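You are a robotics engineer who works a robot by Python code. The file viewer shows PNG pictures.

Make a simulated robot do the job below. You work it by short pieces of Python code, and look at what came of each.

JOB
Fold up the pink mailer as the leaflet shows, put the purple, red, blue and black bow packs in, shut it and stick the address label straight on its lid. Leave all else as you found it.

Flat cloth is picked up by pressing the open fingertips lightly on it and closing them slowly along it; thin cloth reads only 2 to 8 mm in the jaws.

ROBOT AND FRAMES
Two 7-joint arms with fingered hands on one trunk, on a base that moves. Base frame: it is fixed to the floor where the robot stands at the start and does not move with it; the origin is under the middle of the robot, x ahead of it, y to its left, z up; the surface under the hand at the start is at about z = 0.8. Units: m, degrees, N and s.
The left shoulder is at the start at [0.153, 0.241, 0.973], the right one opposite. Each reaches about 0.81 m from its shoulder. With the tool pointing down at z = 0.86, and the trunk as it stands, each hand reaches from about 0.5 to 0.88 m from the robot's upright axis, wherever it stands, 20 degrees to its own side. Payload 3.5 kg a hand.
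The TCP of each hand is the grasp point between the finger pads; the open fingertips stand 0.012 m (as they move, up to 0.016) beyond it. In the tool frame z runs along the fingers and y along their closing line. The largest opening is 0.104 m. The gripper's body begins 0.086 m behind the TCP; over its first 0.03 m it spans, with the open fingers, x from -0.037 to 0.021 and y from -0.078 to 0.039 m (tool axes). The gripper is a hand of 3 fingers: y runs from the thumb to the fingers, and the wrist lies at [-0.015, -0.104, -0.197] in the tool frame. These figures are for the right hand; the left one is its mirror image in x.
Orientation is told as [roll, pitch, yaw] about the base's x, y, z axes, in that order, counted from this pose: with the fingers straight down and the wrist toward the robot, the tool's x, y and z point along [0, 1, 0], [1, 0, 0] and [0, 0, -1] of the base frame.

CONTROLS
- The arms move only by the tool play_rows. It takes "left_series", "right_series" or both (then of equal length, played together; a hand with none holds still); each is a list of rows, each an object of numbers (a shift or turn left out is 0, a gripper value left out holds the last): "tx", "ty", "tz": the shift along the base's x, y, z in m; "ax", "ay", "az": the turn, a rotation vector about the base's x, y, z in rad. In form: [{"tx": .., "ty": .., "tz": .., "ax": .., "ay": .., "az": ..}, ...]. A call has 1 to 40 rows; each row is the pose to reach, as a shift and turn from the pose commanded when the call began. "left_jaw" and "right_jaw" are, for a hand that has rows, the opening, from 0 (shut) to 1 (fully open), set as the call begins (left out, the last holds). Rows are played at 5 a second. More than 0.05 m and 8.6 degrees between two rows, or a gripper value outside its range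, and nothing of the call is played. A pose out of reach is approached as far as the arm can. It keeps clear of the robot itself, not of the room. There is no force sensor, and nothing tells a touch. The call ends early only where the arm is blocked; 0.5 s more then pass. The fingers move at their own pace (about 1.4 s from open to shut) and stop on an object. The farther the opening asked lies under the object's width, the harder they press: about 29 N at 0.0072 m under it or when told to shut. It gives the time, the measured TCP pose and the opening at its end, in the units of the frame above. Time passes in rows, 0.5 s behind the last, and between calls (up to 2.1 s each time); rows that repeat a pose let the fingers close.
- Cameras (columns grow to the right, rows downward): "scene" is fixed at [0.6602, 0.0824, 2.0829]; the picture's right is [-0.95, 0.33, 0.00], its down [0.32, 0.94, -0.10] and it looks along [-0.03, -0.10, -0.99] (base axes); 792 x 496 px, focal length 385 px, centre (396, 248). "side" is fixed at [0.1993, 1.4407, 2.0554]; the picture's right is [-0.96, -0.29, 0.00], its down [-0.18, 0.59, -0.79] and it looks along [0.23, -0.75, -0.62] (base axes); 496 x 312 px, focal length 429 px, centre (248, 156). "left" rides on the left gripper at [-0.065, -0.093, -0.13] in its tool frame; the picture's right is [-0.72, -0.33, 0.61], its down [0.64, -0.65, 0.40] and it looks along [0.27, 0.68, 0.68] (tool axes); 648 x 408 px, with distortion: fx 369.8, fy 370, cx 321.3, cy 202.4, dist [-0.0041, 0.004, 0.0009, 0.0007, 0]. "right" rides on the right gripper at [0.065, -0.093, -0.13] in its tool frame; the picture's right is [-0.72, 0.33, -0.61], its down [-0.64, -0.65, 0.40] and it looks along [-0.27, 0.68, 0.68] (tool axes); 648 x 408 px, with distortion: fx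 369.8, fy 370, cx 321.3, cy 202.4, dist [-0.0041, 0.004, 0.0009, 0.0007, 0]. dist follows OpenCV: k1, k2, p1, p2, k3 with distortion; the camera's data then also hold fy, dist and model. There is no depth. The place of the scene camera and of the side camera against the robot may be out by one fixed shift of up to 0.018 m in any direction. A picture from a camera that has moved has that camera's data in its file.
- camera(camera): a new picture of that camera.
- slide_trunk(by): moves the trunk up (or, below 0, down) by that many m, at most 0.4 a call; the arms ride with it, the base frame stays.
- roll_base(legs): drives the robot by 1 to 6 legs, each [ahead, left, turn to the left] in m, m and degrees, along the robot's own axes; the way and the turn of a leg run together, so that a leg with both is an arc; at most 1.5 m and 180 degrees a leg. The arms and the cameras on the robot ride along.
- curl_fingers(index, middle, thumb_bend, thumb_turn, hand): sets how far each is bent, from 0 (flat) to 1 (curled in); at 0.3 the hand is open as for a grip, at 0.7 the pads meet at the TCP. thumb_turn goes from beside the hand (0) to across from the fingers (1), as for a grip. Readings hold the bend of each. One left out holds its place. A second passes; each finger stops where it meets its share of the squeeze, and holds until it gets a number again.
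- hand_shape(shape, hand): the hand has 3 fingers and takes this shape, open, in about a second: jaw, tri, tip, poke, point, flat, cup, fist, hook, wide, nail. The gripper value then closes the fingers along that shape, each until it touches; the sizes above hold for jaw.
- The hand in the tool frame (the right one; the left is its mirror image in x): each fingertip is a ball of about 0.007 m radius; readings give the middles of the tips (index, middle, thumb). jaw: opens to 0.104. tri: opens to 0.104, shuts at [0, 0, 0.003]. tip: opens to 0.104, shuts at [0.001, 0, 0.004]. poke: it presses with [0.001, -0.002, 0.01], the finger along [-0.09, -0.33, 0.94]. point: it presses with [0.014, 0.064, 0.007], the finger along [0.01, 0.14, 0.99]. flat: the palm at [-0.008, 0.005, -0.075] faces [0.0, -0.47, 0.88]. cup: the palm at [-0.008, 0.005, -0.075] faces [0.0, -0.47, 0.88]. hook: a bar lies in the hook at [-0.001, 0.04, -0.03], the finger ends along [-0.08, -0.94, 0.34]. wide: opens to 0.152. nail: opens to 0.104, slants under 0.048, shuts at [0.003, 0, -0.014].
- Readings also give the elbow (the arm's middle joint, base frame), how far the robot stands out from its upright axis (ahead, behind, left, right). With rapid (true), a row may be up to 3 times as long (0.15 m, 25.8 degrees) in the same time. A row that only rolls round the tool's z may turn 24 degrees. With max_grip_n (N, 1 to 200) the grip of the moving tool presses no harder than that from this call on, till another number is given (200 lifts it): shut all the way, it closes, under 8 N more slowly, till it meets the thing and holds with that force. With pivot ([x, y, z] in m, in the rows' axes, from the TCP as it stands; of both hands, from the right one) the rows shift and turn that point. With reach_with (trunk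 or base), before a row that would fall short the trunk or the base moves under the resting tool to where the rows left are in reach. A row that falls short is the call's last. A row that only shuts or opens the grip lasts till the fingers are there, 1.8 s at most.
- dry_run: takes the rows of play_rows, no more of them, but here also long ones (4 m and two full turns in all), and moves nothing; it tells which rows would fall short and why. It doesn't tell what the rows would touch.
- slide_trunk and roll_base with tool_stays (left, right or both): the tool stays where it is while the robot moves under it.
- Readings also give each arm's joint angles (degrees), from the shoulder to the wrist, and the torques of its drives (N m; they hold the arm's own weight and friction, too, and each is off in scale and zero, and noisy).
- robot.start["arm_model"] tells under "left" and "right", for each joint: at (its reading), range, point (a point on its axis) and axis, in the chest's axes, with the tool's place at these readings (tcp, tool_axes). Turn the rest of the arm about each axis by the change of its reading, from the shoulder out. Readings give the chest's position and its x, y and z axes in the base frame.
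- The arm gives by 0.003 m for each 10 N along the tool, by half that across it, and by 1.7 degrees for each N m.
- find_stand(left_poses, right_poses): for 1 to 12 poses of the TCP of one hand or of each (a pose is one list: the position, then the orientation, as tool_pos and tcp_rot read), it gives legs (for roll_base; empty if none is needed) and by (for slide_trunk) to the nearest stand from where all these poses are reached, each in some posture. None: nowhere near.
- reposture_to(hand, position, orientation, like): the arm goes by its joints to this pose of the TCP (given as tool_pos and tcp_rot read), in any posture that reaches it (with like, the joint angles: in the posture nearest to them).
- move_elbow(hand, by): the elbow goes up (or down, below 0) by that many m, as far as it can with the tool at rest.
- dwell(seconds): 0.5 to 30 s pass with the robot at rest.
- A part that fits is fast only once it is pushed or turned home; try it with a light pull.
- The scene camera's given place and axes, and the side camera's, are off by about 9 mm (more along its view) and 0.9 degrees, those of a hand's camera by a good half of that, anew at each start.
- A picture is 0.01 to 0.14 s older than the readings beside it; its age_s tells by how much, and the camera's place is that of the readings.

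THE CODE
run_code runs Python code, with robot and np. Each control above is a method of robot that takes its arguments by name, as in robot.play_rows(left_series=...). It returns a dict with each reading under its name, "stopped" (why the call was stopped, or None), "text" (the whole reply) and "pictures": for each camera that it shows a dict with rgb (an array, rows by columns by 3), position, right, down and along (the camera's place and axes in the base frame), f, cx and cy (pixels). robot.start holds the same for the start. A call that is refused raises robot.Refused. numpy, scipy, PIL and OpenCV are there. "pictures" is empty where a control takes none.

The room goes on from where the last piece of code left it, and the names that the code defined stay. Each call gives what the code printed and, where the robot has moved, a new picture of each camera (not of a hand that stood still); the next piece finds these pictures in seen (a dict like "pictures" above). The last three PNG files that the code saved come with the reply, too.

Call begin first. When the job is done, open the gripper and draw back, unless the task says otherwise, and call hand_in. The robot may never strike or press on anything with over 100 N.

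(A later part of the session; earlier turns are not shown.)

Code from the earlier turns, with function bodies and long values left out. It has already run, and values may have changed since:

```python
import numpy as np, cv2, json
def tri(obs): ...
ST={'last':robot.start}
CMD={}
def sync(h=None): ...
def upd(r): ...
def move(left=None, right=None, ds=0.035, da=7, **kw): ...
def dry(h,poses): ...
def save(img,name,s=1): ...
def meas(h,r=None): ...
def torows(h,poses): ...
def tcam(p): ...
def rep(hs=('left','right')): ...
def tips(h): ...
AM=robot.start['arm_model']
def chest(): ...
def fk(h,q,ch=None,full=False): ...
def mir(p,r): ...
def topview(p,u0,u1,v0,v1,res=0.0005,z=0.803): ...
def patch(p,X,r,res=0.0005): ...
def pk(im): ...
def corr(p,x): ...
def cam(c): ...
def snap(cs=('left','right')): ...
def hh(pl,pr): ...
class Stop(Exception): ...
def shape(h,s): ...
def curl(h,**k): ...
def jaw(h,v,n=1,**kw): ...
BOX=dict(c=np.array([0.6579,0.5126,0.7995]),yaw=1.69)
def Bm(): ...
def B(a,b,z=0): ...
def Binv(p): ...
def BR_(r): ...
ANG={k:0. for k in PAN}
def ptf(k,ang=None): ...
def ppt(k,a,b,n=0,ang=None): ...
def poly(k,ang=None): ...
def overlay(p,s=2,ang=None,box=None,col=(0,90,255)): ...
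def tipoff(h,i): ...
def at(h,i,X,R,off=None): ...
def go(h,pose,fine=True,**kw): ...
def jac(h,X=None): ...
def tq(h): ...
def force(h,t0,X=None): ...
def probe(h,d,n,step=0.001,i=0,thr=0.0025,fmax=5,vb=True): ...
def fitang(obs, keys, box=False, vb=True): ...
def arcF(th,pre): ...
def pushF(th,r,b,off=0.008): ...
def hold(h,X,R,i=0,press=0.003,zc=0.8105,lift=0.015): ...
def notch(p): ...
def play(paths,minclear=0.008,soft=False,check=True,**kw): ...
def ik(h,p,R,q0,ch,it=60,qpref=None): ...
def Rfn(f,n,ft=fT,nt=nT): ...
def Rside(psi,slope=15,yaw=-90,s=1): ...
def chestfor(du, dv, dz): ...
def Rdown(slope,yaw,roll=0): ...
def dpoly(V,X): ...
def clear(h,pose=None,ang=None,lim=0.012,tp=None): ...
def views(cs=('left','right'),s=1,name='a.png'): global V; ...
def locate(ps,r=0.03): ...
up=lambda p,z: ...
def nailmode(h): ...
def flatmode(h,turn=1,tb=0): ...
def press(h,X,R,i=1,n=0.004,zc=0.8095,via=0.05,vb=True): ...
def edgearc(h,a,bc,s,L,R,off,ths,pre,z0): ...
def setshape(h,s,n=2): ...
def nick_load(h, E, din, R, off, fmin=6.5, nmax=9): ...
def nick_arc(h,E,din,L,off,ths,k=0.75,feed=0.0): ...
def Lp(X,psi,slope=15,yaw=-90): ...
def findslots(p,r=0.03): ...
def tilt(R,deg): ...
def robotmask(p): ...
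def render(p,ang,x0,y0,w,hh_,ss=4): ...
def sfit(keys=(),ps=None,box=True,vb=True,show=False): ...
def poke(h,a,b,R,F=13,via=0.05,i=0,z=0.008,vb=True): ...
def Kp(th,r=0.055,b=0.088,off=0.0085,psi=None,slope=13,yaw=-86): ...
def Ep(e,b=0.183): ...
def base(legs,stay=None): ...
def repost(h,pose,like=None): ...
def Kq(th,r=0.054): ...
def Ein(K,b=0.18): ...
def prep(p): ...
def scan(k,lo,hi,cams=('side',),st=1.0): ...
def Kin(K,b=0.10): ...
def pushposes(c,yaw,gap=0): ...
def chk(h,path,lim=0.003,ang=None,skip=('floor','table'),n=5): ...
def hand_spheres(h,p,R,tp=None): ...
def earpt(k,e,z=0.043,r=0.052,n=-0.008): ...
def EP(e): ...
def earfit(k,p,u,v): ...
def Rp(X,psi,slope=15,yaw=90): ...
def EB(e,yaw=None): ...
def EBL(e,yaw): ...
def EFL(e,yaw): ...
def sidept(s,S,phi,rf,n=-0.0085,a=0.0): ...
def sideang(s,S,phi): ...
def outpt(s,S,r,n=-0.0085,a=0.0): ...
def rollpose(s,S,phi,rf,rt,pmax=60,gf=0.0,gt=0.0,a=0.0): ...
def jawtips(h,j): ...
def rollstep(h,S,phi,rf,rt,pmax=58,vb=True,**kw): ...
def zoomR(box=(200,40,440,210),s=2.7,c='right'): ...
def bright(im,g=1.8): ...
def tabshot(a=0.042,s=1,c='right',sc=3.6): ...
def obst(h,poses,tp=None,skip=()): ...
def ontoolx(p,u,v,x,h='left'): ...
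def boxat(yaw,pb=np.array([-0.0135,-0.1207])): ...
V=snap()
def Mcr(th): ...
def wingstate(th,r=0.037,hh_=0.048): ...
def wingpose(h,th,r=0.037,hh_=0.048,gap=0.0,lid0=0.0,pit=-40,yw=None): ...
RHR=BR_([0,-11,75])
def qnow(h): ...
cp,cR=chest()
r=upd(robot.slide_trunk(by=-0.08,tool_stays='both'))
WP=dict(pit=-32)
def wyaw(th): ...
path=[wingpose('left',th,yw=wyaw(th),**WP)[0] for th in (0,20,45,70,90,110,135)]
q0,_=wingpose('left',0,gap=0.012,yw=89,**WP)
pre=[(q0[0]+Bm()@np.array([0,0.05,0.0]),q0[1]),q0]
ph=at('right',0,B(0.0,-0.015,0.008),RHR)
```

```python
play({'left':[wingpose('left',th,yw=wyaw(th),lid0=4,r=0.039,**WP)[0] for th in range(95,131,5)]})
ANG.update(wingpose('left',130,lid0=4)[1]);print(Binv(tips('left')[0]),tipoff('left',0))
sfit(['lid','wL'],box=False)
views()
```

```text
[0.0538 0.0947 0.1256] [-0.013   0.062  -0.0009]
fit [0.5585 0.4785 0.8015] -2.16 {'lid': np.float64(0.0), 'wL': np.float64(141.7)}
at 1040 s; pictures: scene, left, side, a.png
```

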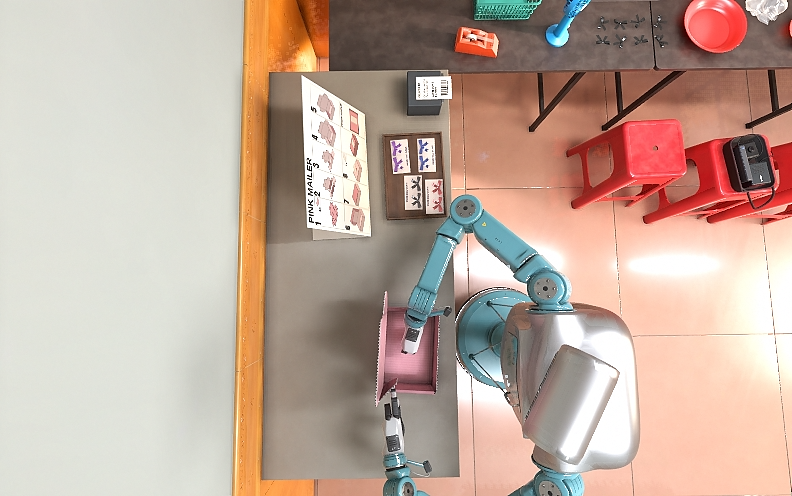

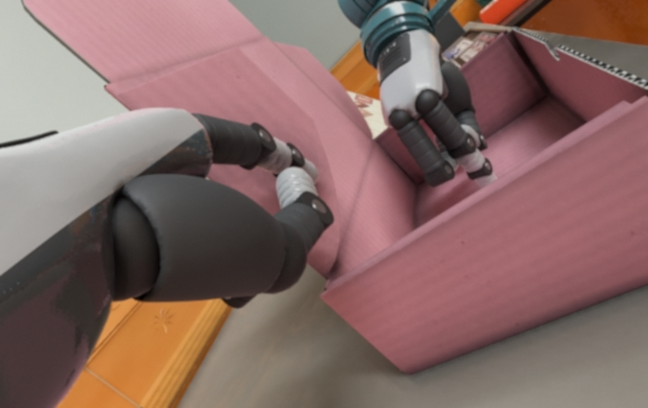

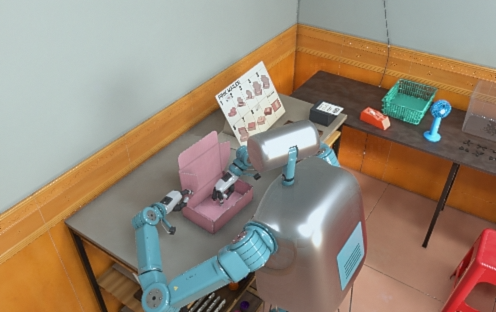

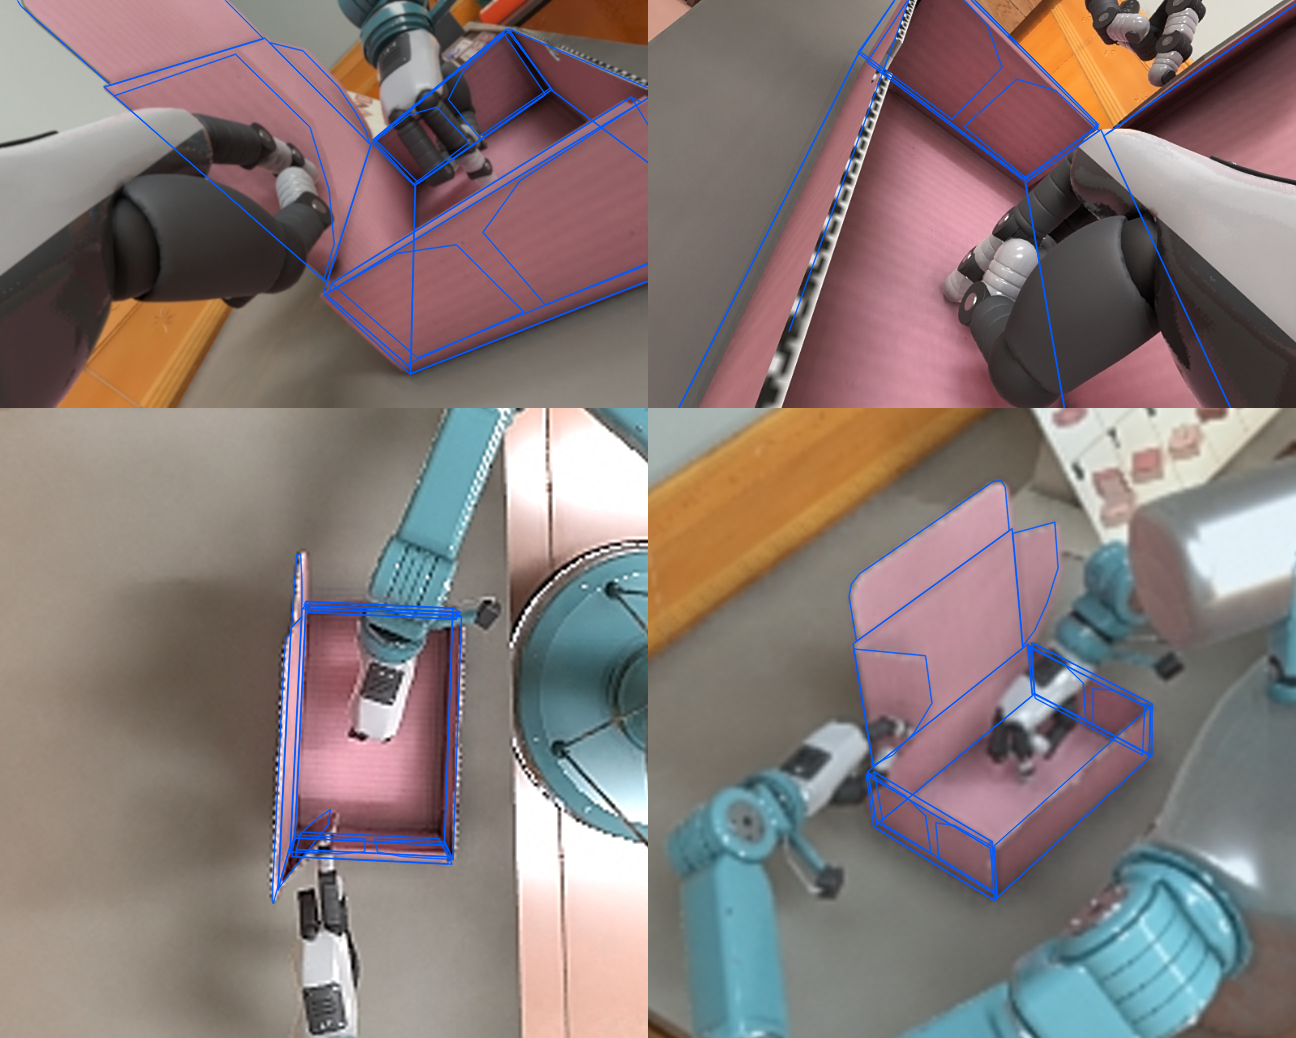

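```python
play({'left':[wingpose('left',th,yw=wyaw(th),lid0=4,r=0.039,**WP)[0] for th in range(120,69,-10)]})
go('left',(CMD['left'][0]+Bm()@np.array([-0.04,0.07,0.02]),None))
ANG['wL']=92;ANG['lid']=3
sfit(['lid','wL'],box=False)
views();save(V['left']['rgb'],'b.png',2)
```

```text
fit [0.5585 0.4785 0.8015] -2.16 {'lid': np.float64(2.4), 'wL': np.float64(93.4)}
at 1043 s; pictures: scene, left, side, a.png, b.png
```

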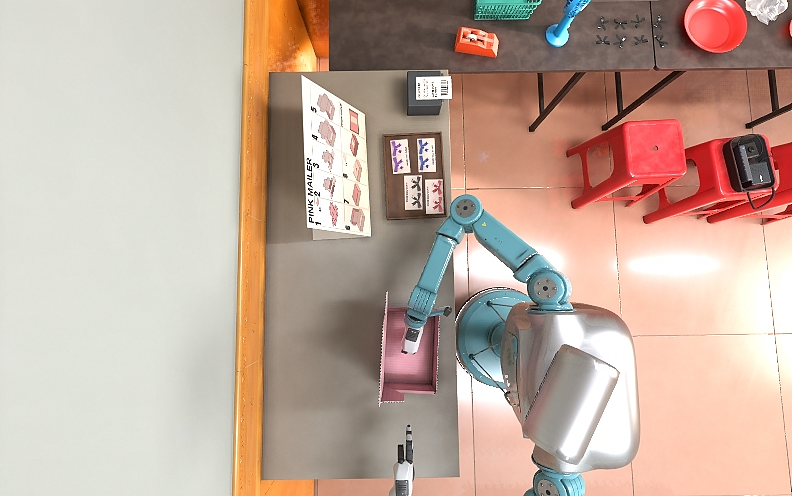

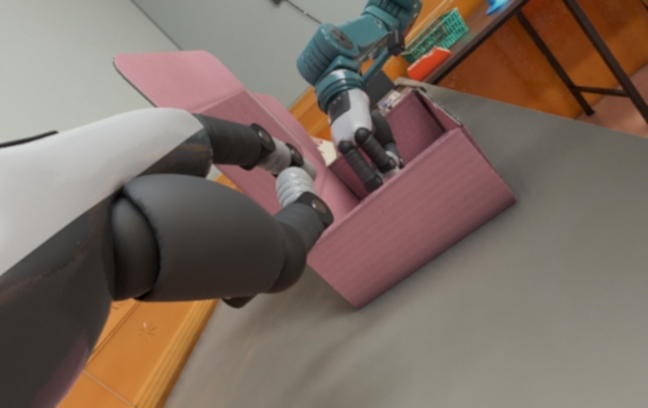

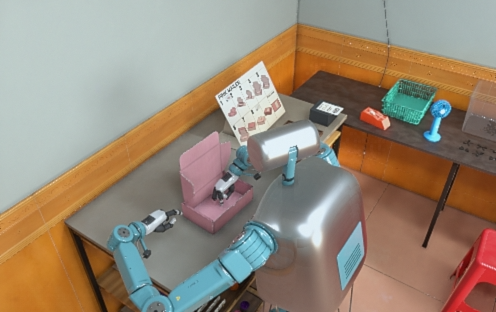

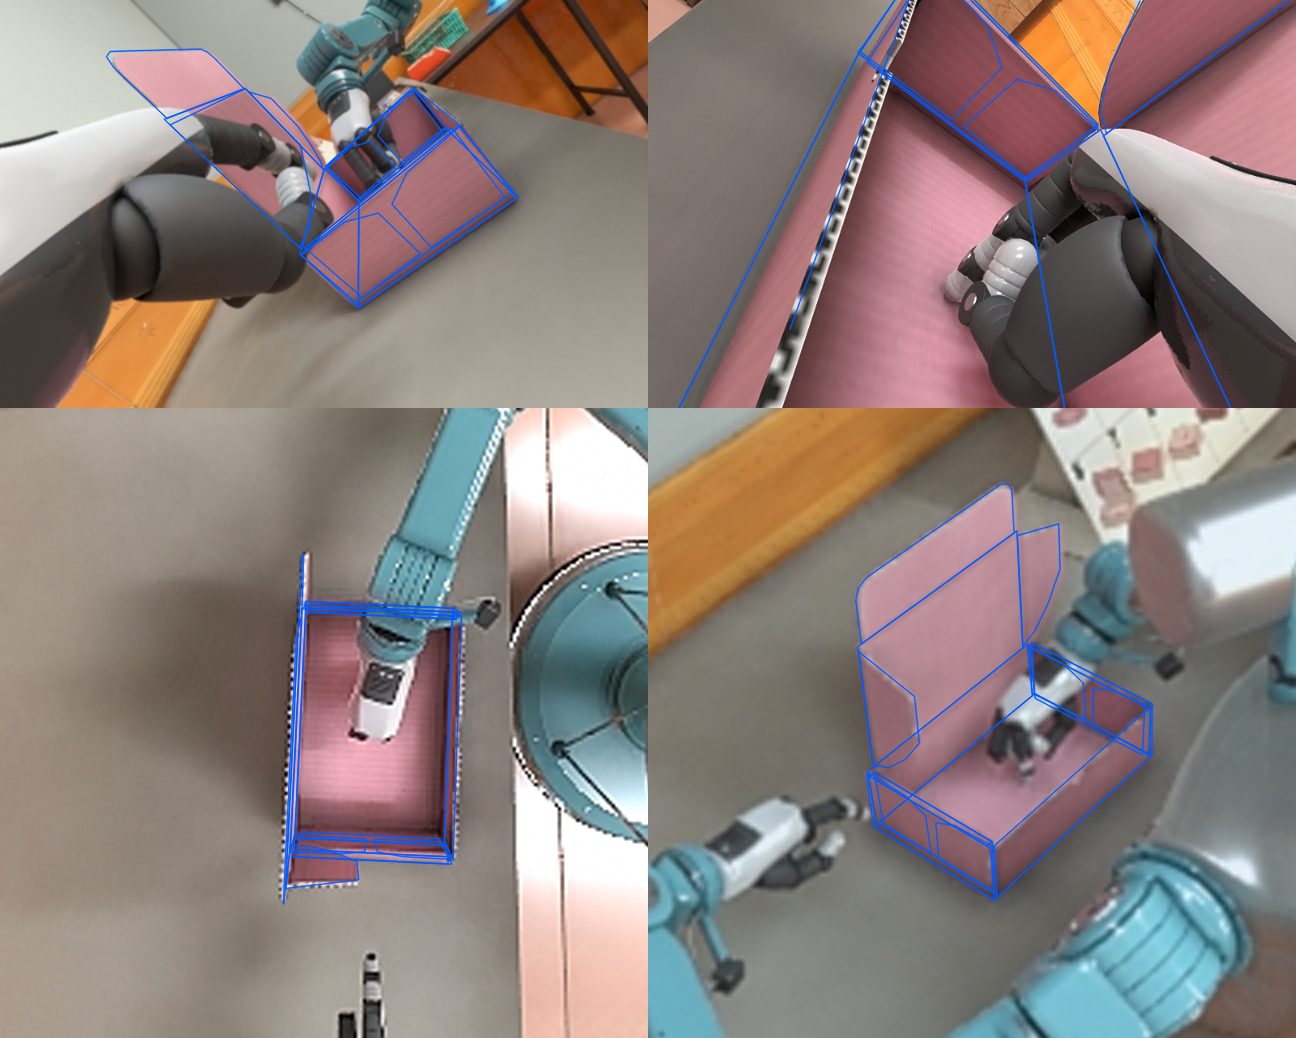

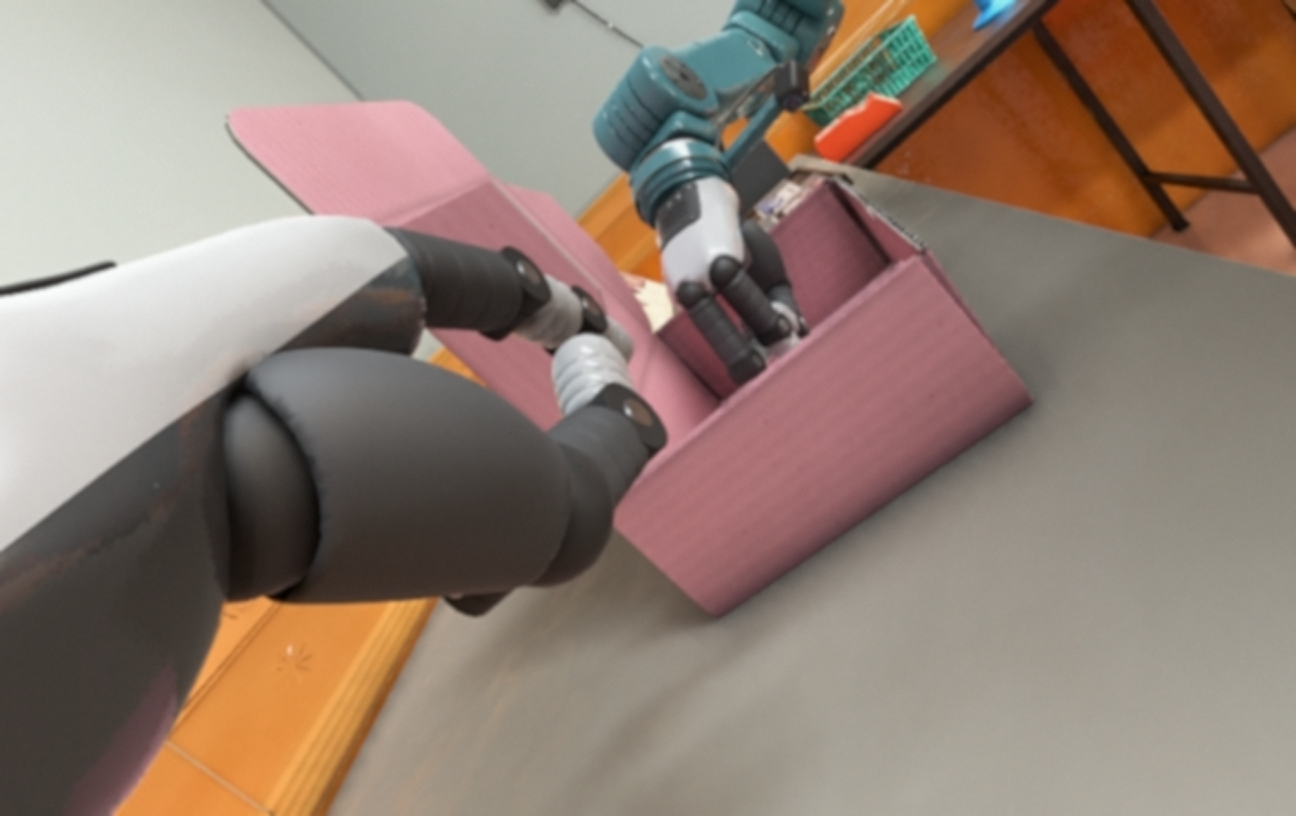

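```python
move(right=up(CMD['right'],0.02),ds=0.005);sync()
go('right',[up(CMD['right'],0.13),(B(-0.02,-0.2,0.16),BR_([0,-15,85])),(B(0.0,-0.29,0.15),BR_([0,-30,88]))])
setshape('right','point',3);setshape('left','poke',3)
base([[0.0,-0.10,-0.7]],stay='both')
res=[]
for a in (-0.03,-0.015,0):
  for b in (0.0,0.02):
    for pit,yw in [(0,-40),(-5,-50),(-10,-55),(0,-55),(-5,-30),(0,-20),(-11,-65)]:
        ph=at('left',0,B(a,b,0.004),BR_([0,pit,yw]))
        cl=[float(c.split()[1]) for lid in (0,20) for c in clear('left',ph,dict(ANG,lid=lid),0.05) if c.split('-')[0] not in ('floor','table')]
        res.append((min(cl),a,b,pit,yw,ph))
for x in sorted(res,key=lambda x:-x[0])[:8]: print(x[:5],dry('left',[up(x[5],0.14),x[5]])[:70])
```

```text
right point [0.29, 1.0, 0.99, 0.87] [[0.013, 0.059, 0.0023], [-0.0111, -0.0074, -0.0583], [0.0172, 0.031, -0.0277]]
left poke [0.71, 0.93, 1.0, 1.0] [[-0.002, 0.0001, 0.0026], [0.009, -0.0043, -0.0466], [-0.0069, -0.0032, -0.0406]]
base [0.0974 0.4278] 0.1 []
(22.0, 0, 0.0, 0, -20) every row is in reach
left fingertips at the last pose, as now bent (b
(22.0, 0, 0.02, 0, -20) every row is in reach
left fingertips at the last pose, as now bent (b
(20.0, 0, 0.0, -5, -30) every row is in reach
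left fingertips at the last pose, as now bent (b
(20.0, 0, 0.02, -5, -30) every row is in reach
left fingertips at the last pose, as now bent (b
(15.0, -0.015, 0.0, 0, -40) every row is in reach
left fingertips at the last pose, as now bent (b
(14.0, 0, 0.0, 0, -40) every row is in reach
left fingertips at the last pose, as now bent (b
(13.0, -0.015, 0.02, 0, -40) every row is in reach
left fingertips at the last pose, as now bent (b
(11.0, -0.015, 0.0, -5, -50) every row is in reach
left fingertips at the last pose, as now bent (b
at 1061 s; pictures: scene, right, left, side
```

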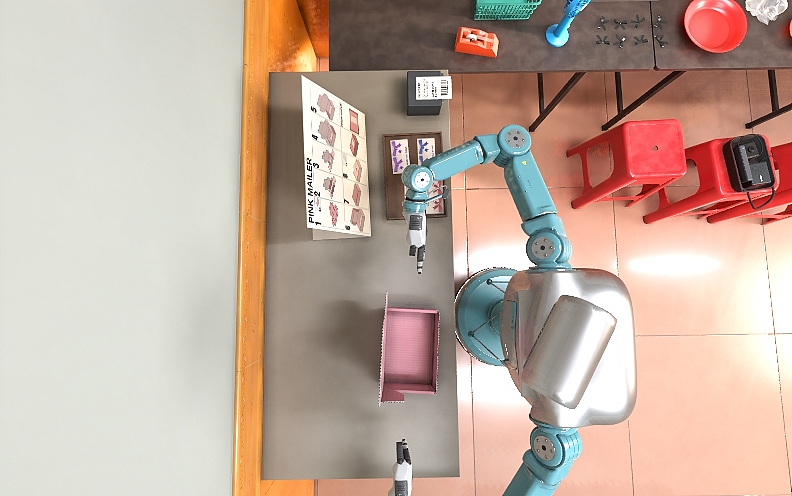

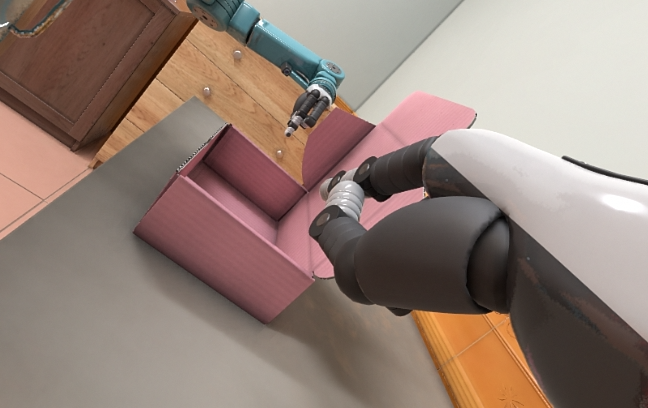

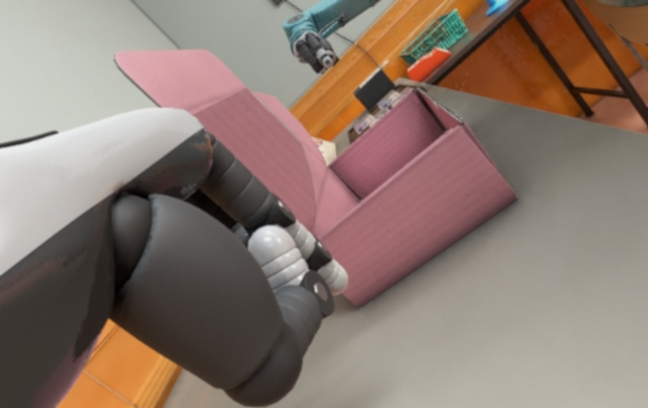

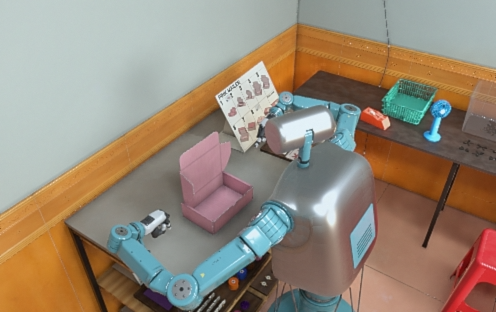

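```python
def leafd(h,poses,tp=None):
    P=np.array([[0.685,0.125,0.8],[0.84,0.137,1.065],[0.867,-0.295,1.065],[0.71,-0.297,0.8]])
    return round(min((dpoly(P,L[:,:3])-L[:,3]).min() for L in [hand_spheres(h,*p,tp=tp) for p in poses]),3)
RHL=BR_([0,-2,-30])
ph=at('left',0,B(0.0,0.012,0.008),RHL)
pathL=[(B(-0.06,0.2,0.16),BR_([0,-15,-60])),(B(-0.03,0.05,0.14),RHL),up(ph,0.1),up(ph,0.05)]
okL=chk('left',pathL+[ph])
ANG['wR']=0
path=[wingpose('right',th,yw=wyaw(th),lid0=2.4,**WP)[0] for th in (0,20,45,70,90,110,135)]
q0,_=wingpose('right',0,gap=0.012,yw=89,lid0=2.4,**WP)
pre=[(q0[0]+Bm()@np.array([0,-0.05,0.0]),q0[1]),q0]
okR=chk('right',pre);print(dry('right',pre+path)[:100],leafd('right',pre+path),obst('right',pre+path,skip=('leaf',)),min(hh(ph,q) for q in path))
if okL and okR and leafd('right',pre+path)>0.03:
    go('left',pathL);poke('left',0.0,0.012,RHL,F=18,via=0)
    go('right',pre)
    play({'right':[wingpose('right',th,yw=wyaw(th),lid0=2.4,**WP)[0] for th in [0,4,8,12,16,20,26,32,38,45]+list(range(50,91,5))]})
    ANG.update(wingpose('right',90,lid0=8)[1]);print(Binv(tips('right')[0]),tipoff('right',0))
    sfit(['lid'],box=False)
    views()
```

```text
left contacts {} | every row is in reach
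right contacts {} | every row is in reach
every row is in reach
right fingertips at the last pose, as now bent (base frame): [[0.705, 0.17, 0. 0.067 {'tray': 0.098, 'block': 0.306} 0.08028730866208403
LARGE ERR left 0.01370858328116341
poke [-0.0016  0.0105  0.0102] [-0.0035 -0.0021  0.0019] [ 6.6  1.  25.5]
[ 0.045  -0.1224  0.1238] [ 0.0136  0.0624 -0.0002]
fit [0.5585 0.4785 0.8015] -2.16 {'lid': np.float64(8.2)}
at 1075 s; pictures: scene, right, left, side, a.png
```

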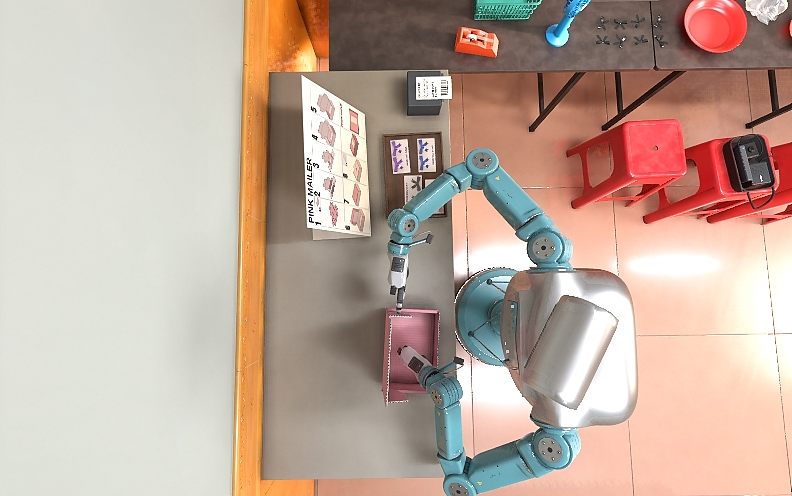

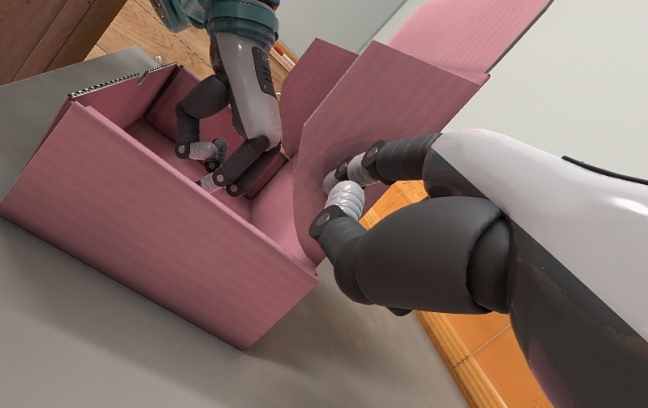

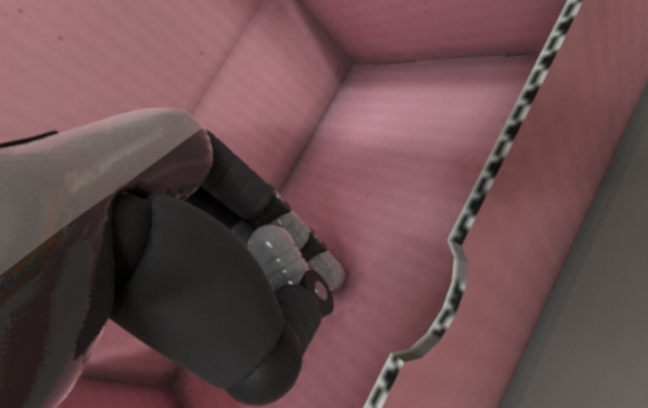

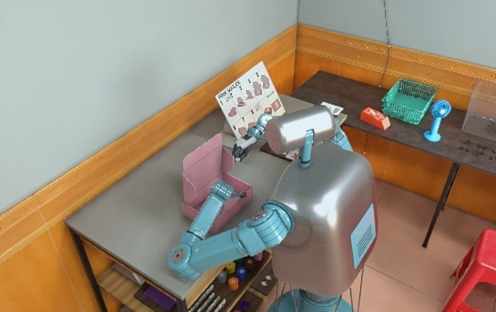

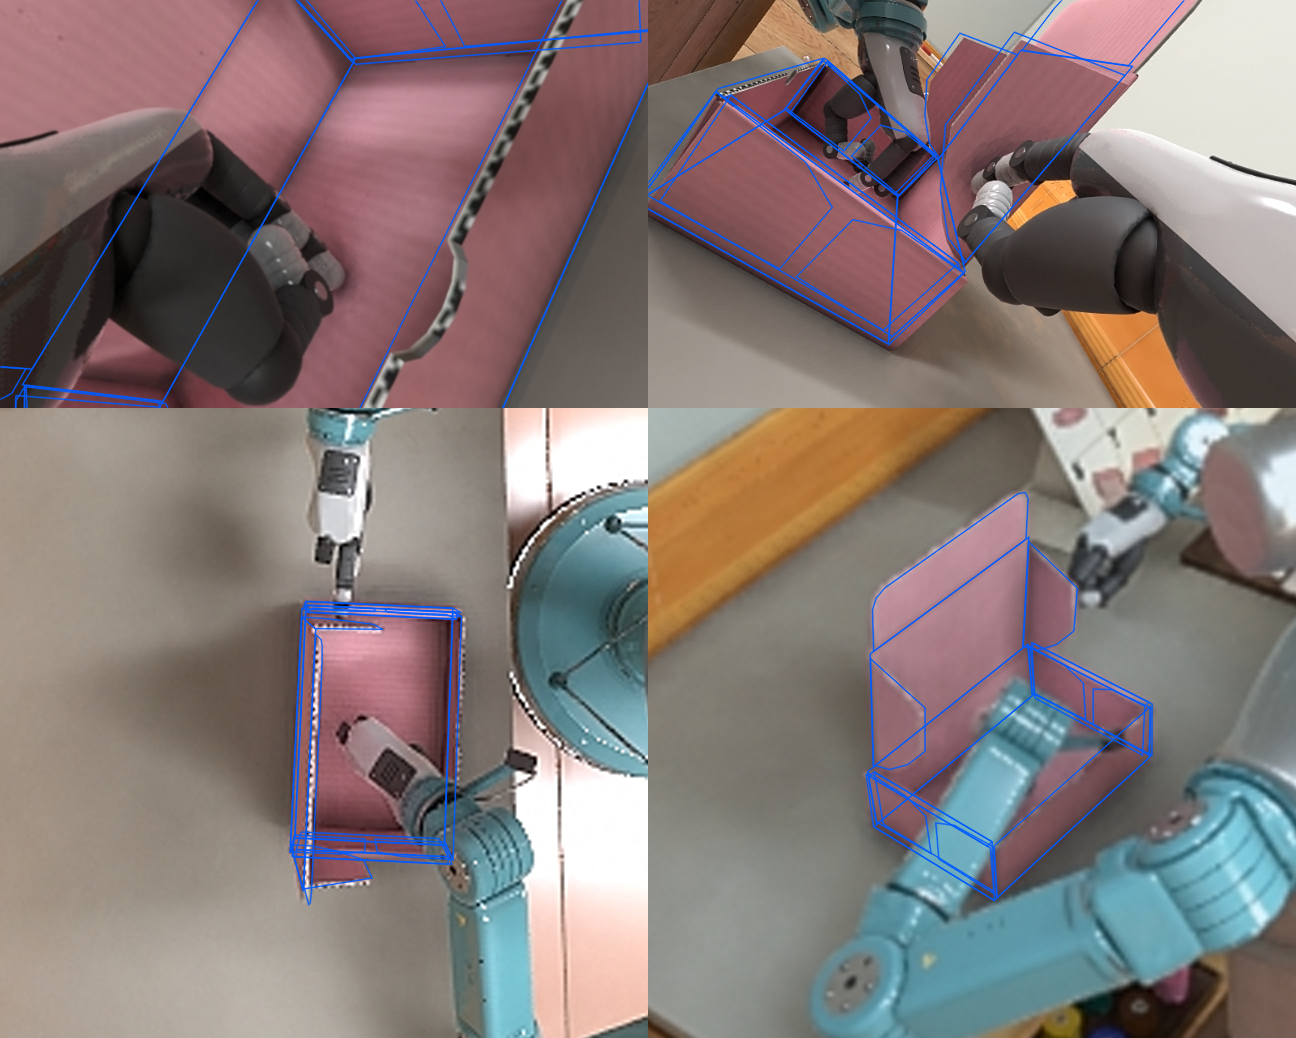

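```python
play({'right':[wingpose('right',th,yw=wyaw(th),lid0=4.5,r=0.039,**WP)[0] for th in range(95,131,5)]})
print(Binv(tips('right')[0]),tipoff('right',0))
ANG.update(wR=136,lid=1);views(name='b.png')
play({'right':[wingpose('right',th,yw=wyaw(th),lid0=4.5,r=0.039,**WP)[0] for th in range(120,69,-10)]})
go('right',(CMD['right'][0]+Bm()@np.array([-0.05,-0.07,0.03]),None))
ANG.update(wR=91,lid=3)
sfit(['lid','wL','wR'],box=False)
views()
```

```text
[ 0.0505 -0.0968  0.1251] [ 0.0144  0.0625 -0.0003]
fit [0.5585 0.4785 0.8015] -2.16 {'lid': np.float64(5.6), 'wL': np.float64(89.6), 'wR': np.float64(93.6)}
at 1080 s; pictures: scene, right, left, side, b.png, a.png
```

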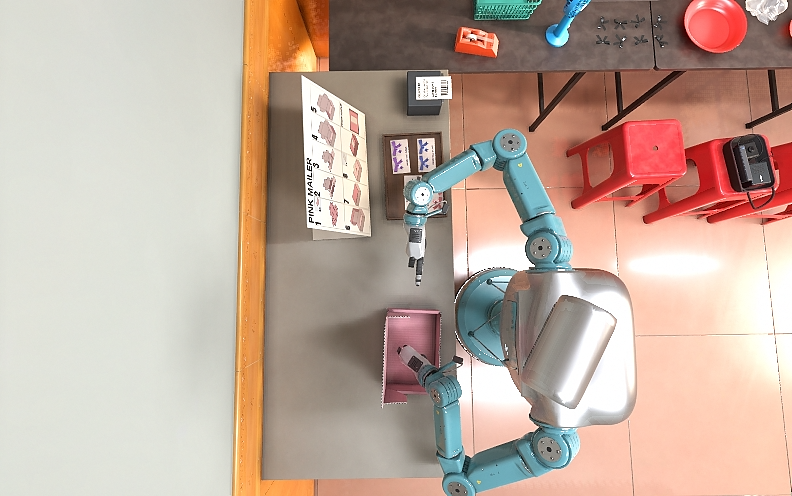

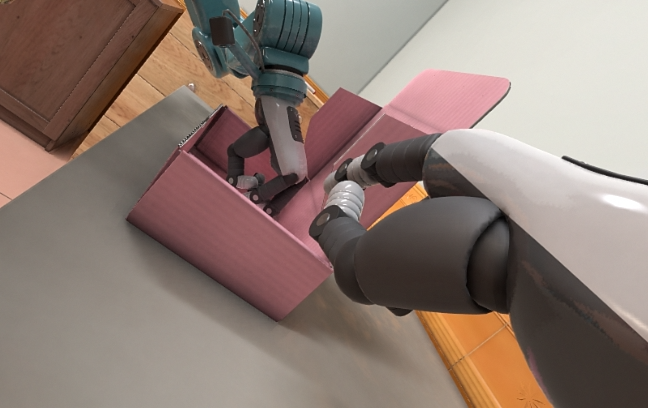

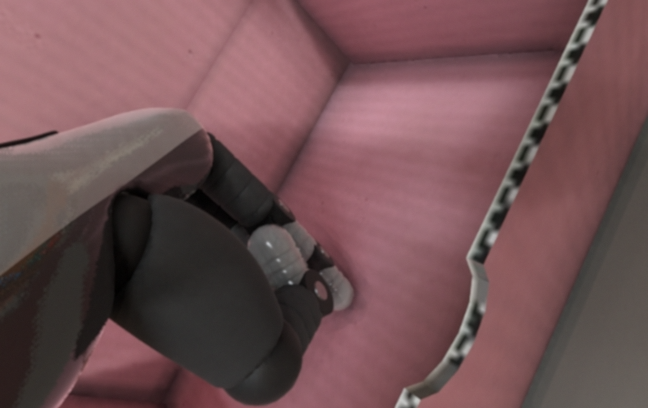

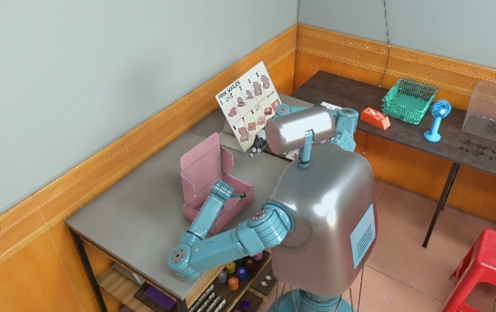

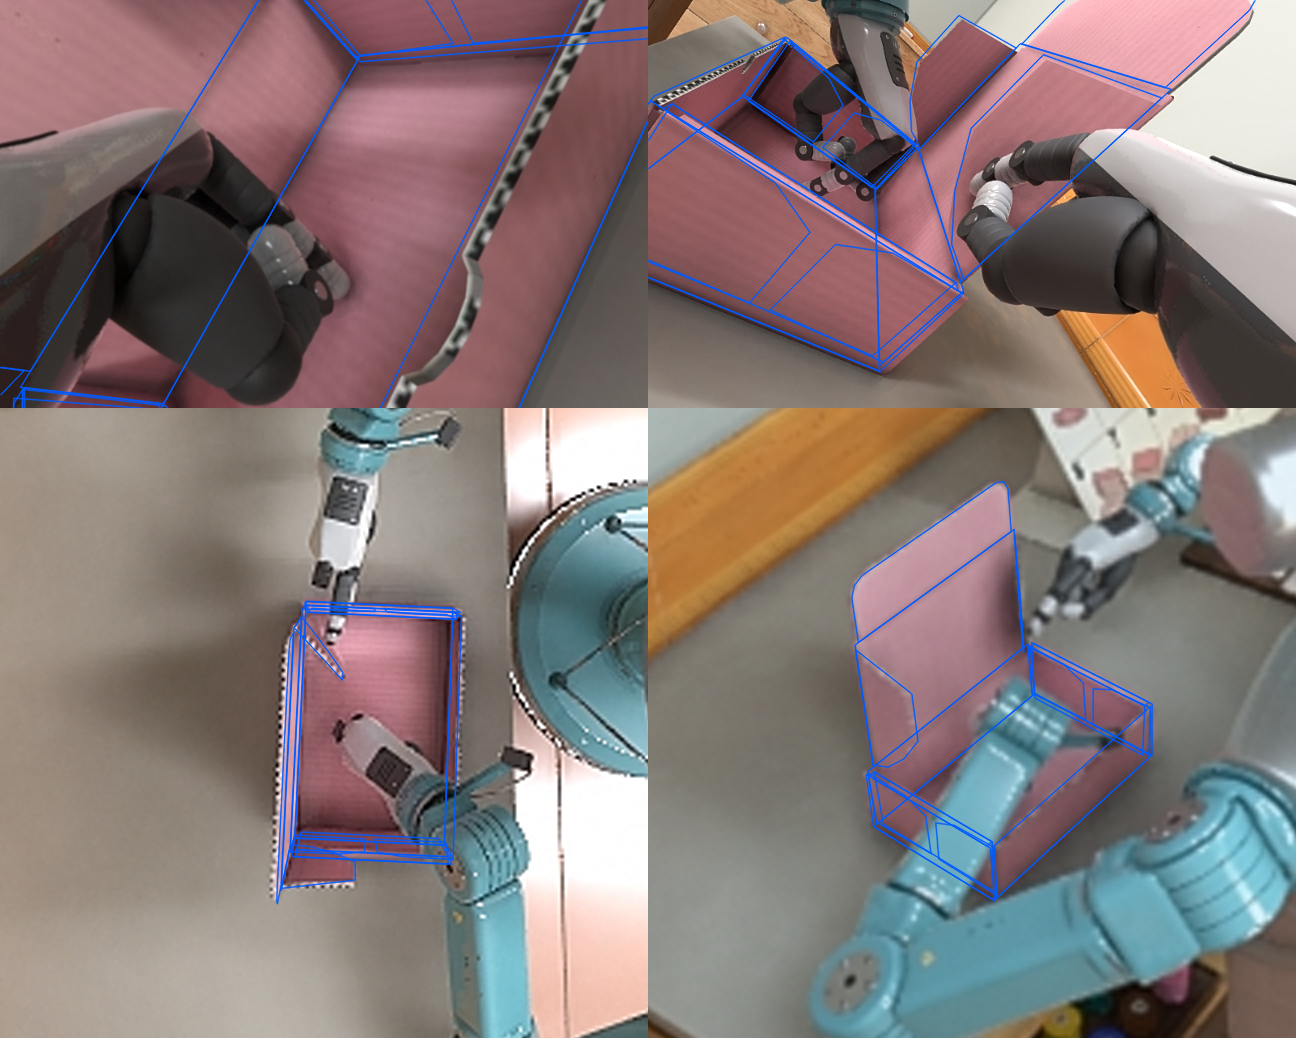

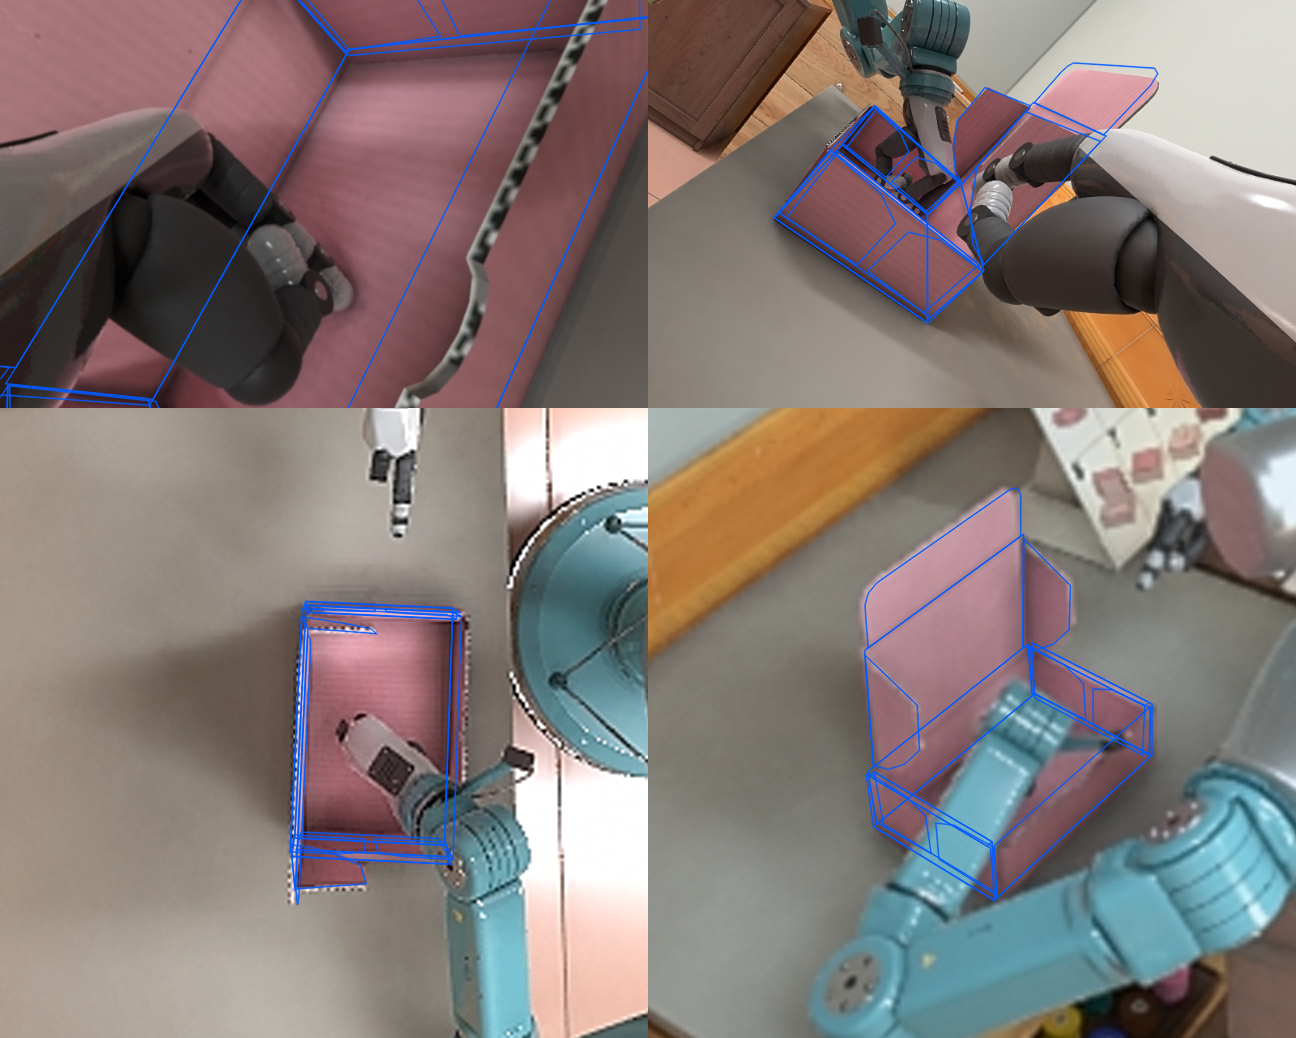

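```python
move(left=up(CMD['left'],0.022),ds=0.005);sync()
go('left',[up(CMD['left'],0.11),(B(-0.06,0.14,0.15),BR_([0,-10,-45]))])
setshape('right','jaw');jaw('right',0.35)
base([[-0.10,0.05,0]],stay='both')
r=upd(robot.slide_trunk(by=0.10,tool_stays='both'));sync()
sfit(['lid','wL','wR']);BOX['c'][:2]+=[0.002,0.002]
def tuckpose(th,lam,lag=0,b=-0.06,r=0.048,back=0.0):
    ang=dict(ANG,lid=lam,tuck=th)
    X=ppt('tuck',0.306+r+back,b,0,ang);R=BR_([0,-(lam+ANG['K']-90+th)+lag,0])
    return (X-R@np.array([0,0,0.003]),R),ang
L0=ANG['lid']
TP=[(0,L0,0),(3,L0+12,0),(10,L0+10.5,0),(25,L0+7,2),(45,L0+2,4),(65,L0-4,6),(85,L0-10,8),(103,L0-15,9)]
tpath=[tuckpose(*x)[0] for x in TP]
res=[]
for a,b,pit,yw in [(0,0.03,-2,-30),(-0.01,0.05,-2,-40),(-0.01,0.06,-5,-45),(-0.02,0.06,0,-50),(0,0.07,0,-30),(-0.01,0.04,-10,-55)]:
    ph=at('left',0,B(a,b,0.004),BR_([0,pit,yw]))
    cl=[float(c.split()[1]) for x in TP for c in clear('left',ph,tuckpose(*x)[1],0.05) if c.split('-')[0] not in ('floor','table')]
    print(a,b,pit,yw,min(cl),round(min(hh(ph,q) for q in tpath),3))
for x,q in zip(TP,tpath): print(x[0],clear('right',q,tuckpose(*x)[1],0.012,tp=jawtips('right',0.02)))
pre=[(B(-0.02,-0.25,0.30),BR_([0,-15,50])),(B(0.0,-0.08,0.35),BR_([0,-5,5])),tuckpose(0,L0,back=0.045)[0]]
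print(chk('right',pre),dry('right',pre+tpath)[:300]);rep()
```

```text
['left hand out of reach, approached as far as the arm can: row 8 (row 8: joint 4 at its end (1 is at the shoulder); short by 0.01 m and 1.0 degrees)']
left pos [0.5205 0.5864 0.9459] rpy [ -0.5  -7.7 -43.6] gap 0.0001 err [0. 0. 0.] aerr [0. 0. 0.] 
   q [68.4, 58.8, -32.8, 143.7, 75.7, -80.5, 30.5] elb [0.3616 0.9179 0.988 ] bend [0.71, 0.93, 1.0, 1.0]
right pos [0.5521 0.2221 0.9117] rpy [  0.  -32.2  84. ] gap 0.0002 err [-0.0009  0.0009 -0.0001] aerr [ 0.1 -0.  -0.1] 
   q [60.5, 74.1, -47.2, 110.9, 141.5, -56.3, -70.5] elb [ 0.2958 -0.0956  1.0122] bend [0.28, 1.0, 0.99, 0.87]
Traceback (most recent call last):
  File "code159", line 2, in <module>
    go('left',[up(CMD['left'],0.11),(B(-0.06,0.14,0.15),BR_([0,-10,-45]))])
    ~~^^^^^^^^^^^^^^^^^^^^^^^^^^^^^^^^^^^^^^^^^^^^^^^^^^^^^^^^^^^^^^^^^^^^^
  File "code15", line 46, in go
    r=move(**{h:pose},**kw)
  File "code3", line 53, in move
    return play(paths,**kw)
  File "code27", line 17, in play
    rep();raise Stop(str(r['stopped'])+str(short))
          ^^^^^^^^^^^^^^^^^^^^^^^^^^^^^^^^^^^^^^^^
Stop: None['left hand out of reach, approached as far as the arm can: row 8 (row 8: joint 4 at its end (1 is at the shoulder); short by 0.01 m and 1.0 degrees)']
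at 1083 s; pictures: scene, left, side
```

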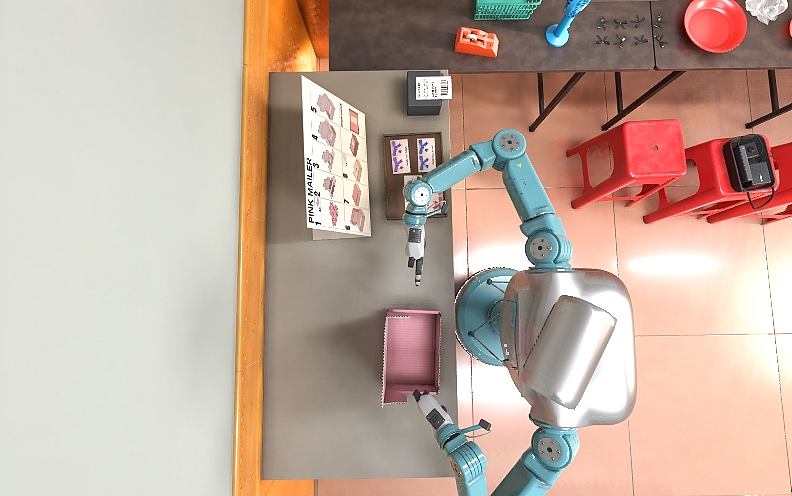

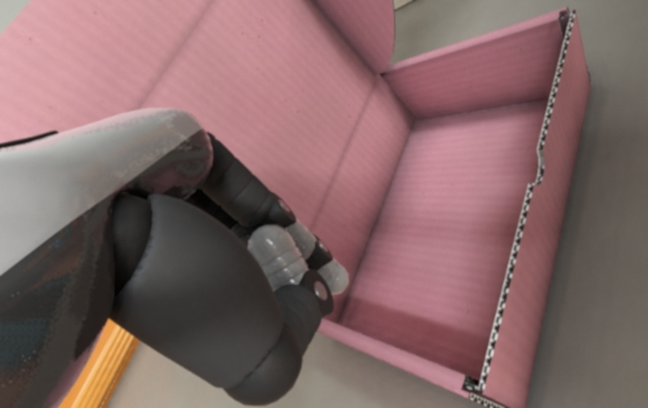

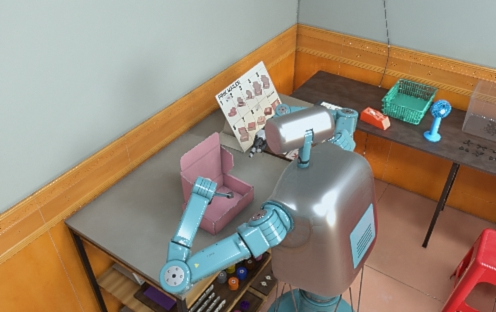

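```python
setshape('right','jaw');jaw('right',0.35)
base([[-0.10,0.05,0]],stay='both')
r=upd(robot.slide_trunk(by=0.10,tool_stays='both'));sync()
sfit(['lid','wL','wR']);BOX['c'][:2]+=[0.002,0.002]
def tuckpose(th,lam,lag=0,b=-0.06,r=0.048,back=0.0):
    ang=dict(ANG,lid=lam,tuck=th)
    X=ppt('tuck',0.306+r+back,b,0,ang);R=BR_([0,-(lam+ANG['K']-90+th)+lag,0])
    return (X-R@np.array([0,0,0.003]),R),ang
L0=ANG['lid']
TP=[(0,L0,0),(3,L0+12,0),(10,L0+10.5,0),(25,L0+7,2),(45,L0+2,4),(65,L0-4,6),(85,L0-10,8),(103,L0-15,9)]
tpath=[tuckpose(*x)[0] for x in TP]
for a,b,pit,yw in [(0,0.03,-2,-30),(-0.01,0.05,-2,-40),(-0.01,0.06,-5,-45),(-0.02,0.06,0,-50),(0,0.07,0,-30),(-0.01,0.04,-10,-55)]:
    ph=at('left',0,B(a,b,0.004),BR_([0,pit,yw]))
    cl=[float(c.split()[1]) for x in TP for c in clear('left',ph,tuckpose(*x)[1],0.05) if c.split('-')[0] not in ('floor','table')]
    print(a,b,pit,yw,min(cl),round(min(hh(ph,q) for q in tpath),3))
for x,q in zip(TP,tpath): print(x[0],clear('right',q,tuckpose(*x)[1],0.012,tp=jawtips('right',0.02)))
pre=[(B(-0.02,-0.25,0.30),BR_([0,-15,50])),(B(0.0,-0.08,0.35),BR_([0,-5,5])),tuckpose(0,L0,back=0.045)[0]]
print(chk('right',pre),dry('right',pre+tpath)[:300]);rep()
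```

```text
right jaw [0.3, 0.3, 0.3, 0.97] [[0.0063, 0.0584, 0.003], [-0.0111, 0.0595, 0.004], [-0.0004, -0.0584, 0.0026]]
base [-0.0016  0.476 ] -0.3 []
fit [0.5526 0.4786 0.8015] -0.82 {'lid': np.float64(2.2), 'wL': np.float64(90.6), 'wR': np.float64(91.3)}
0 0.03 -2 -30 21.0 -0.001
-0.01 0.05 -2 -40 11.0 0.029
-0.01 0.06 -5 -45 5.0 0.052
-0.02 0.06 0 -50 7.0 0.047
0 0.07 0 -30 3.0 0.019
-0.01 0.04 -10 -55 9.0 0.046
0 ['tuck-mid19 1']
3 ['tuck-idx13 1']
10 ['tuck-idx13 1']
25 ['tuck-mid19 1']
45 ['tuck-mid19 1']
65 ['tuck-mid19 1']
85 ['tuck-mid19 1']
103 ['tuck-mid19 1']
right contacts {} | every row is in reach
True every row is in reach
right fingertips at the last pose, as now bent (base frame): [[0.736, 0.204, 1.05], [0.73, 0.188, 1.05], [0.724, 0.201, 1.0]]
left pos [0.5215 0.5857 0.9447] rpy [ -0.6  -7.6 -43.5] gap 0.0001 err [0. 0. 0.] aerr [0. 0. 0.] 
   q [61.4, 40.7, -50.6, 113.0, 57.2, -67.8, 15.2] elb [0.2795 0.9016 1.0351] bend [0.71, 0.93, 1.0, 1.0]
right pos [0.5512 0.2204 0.9114] rpy [  0.2 -32.   84. ] gap 0.0353 err [0. 0. 0.] aerr [0. 0. 0.] 
   q [63.7, 46.0, -51.5, 56.7, 133.5, -79.9, -90.1] elb [0.2704 0.0337 1.0537] bend [0.57, 0.56, 0.56, 1.0]
at 1093 s; pictures: scene, right, side
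```

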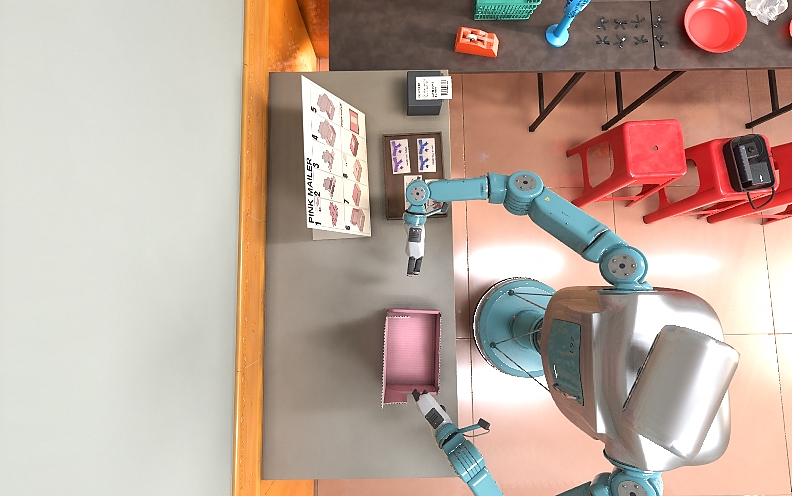

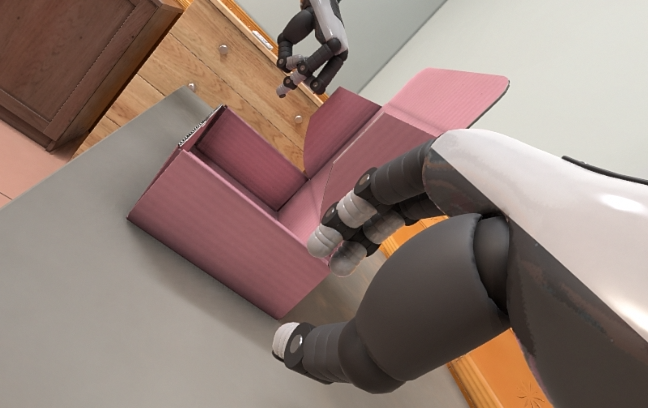

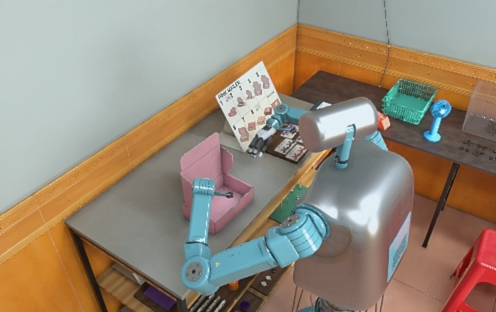

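```python
RHL=BR_([0,-8,-50]);ph=at('left',0,B(-0.008,0.04,0.008),RHL)
print(chk('left',[up(ph,0.12),ph]),min(hh(ph,q) for q in tpath))
go('left',[up(ph,0.12),up(ph,0.05)]);poke('left',-0.008,0.04,RHL,F=13,via=0)
go('right',pre)
go('right',tpath[0])
views()
```

```text
left contacts {} | every row is in reach
True 0.041385836595885406
poke [-0.0078  0.0411  0.009 ] [-0.0029 -0.0032  0.0019] [-1.1  2.  16.1]
at 1105 s; pictures: scene, right, left, side, a.png
```

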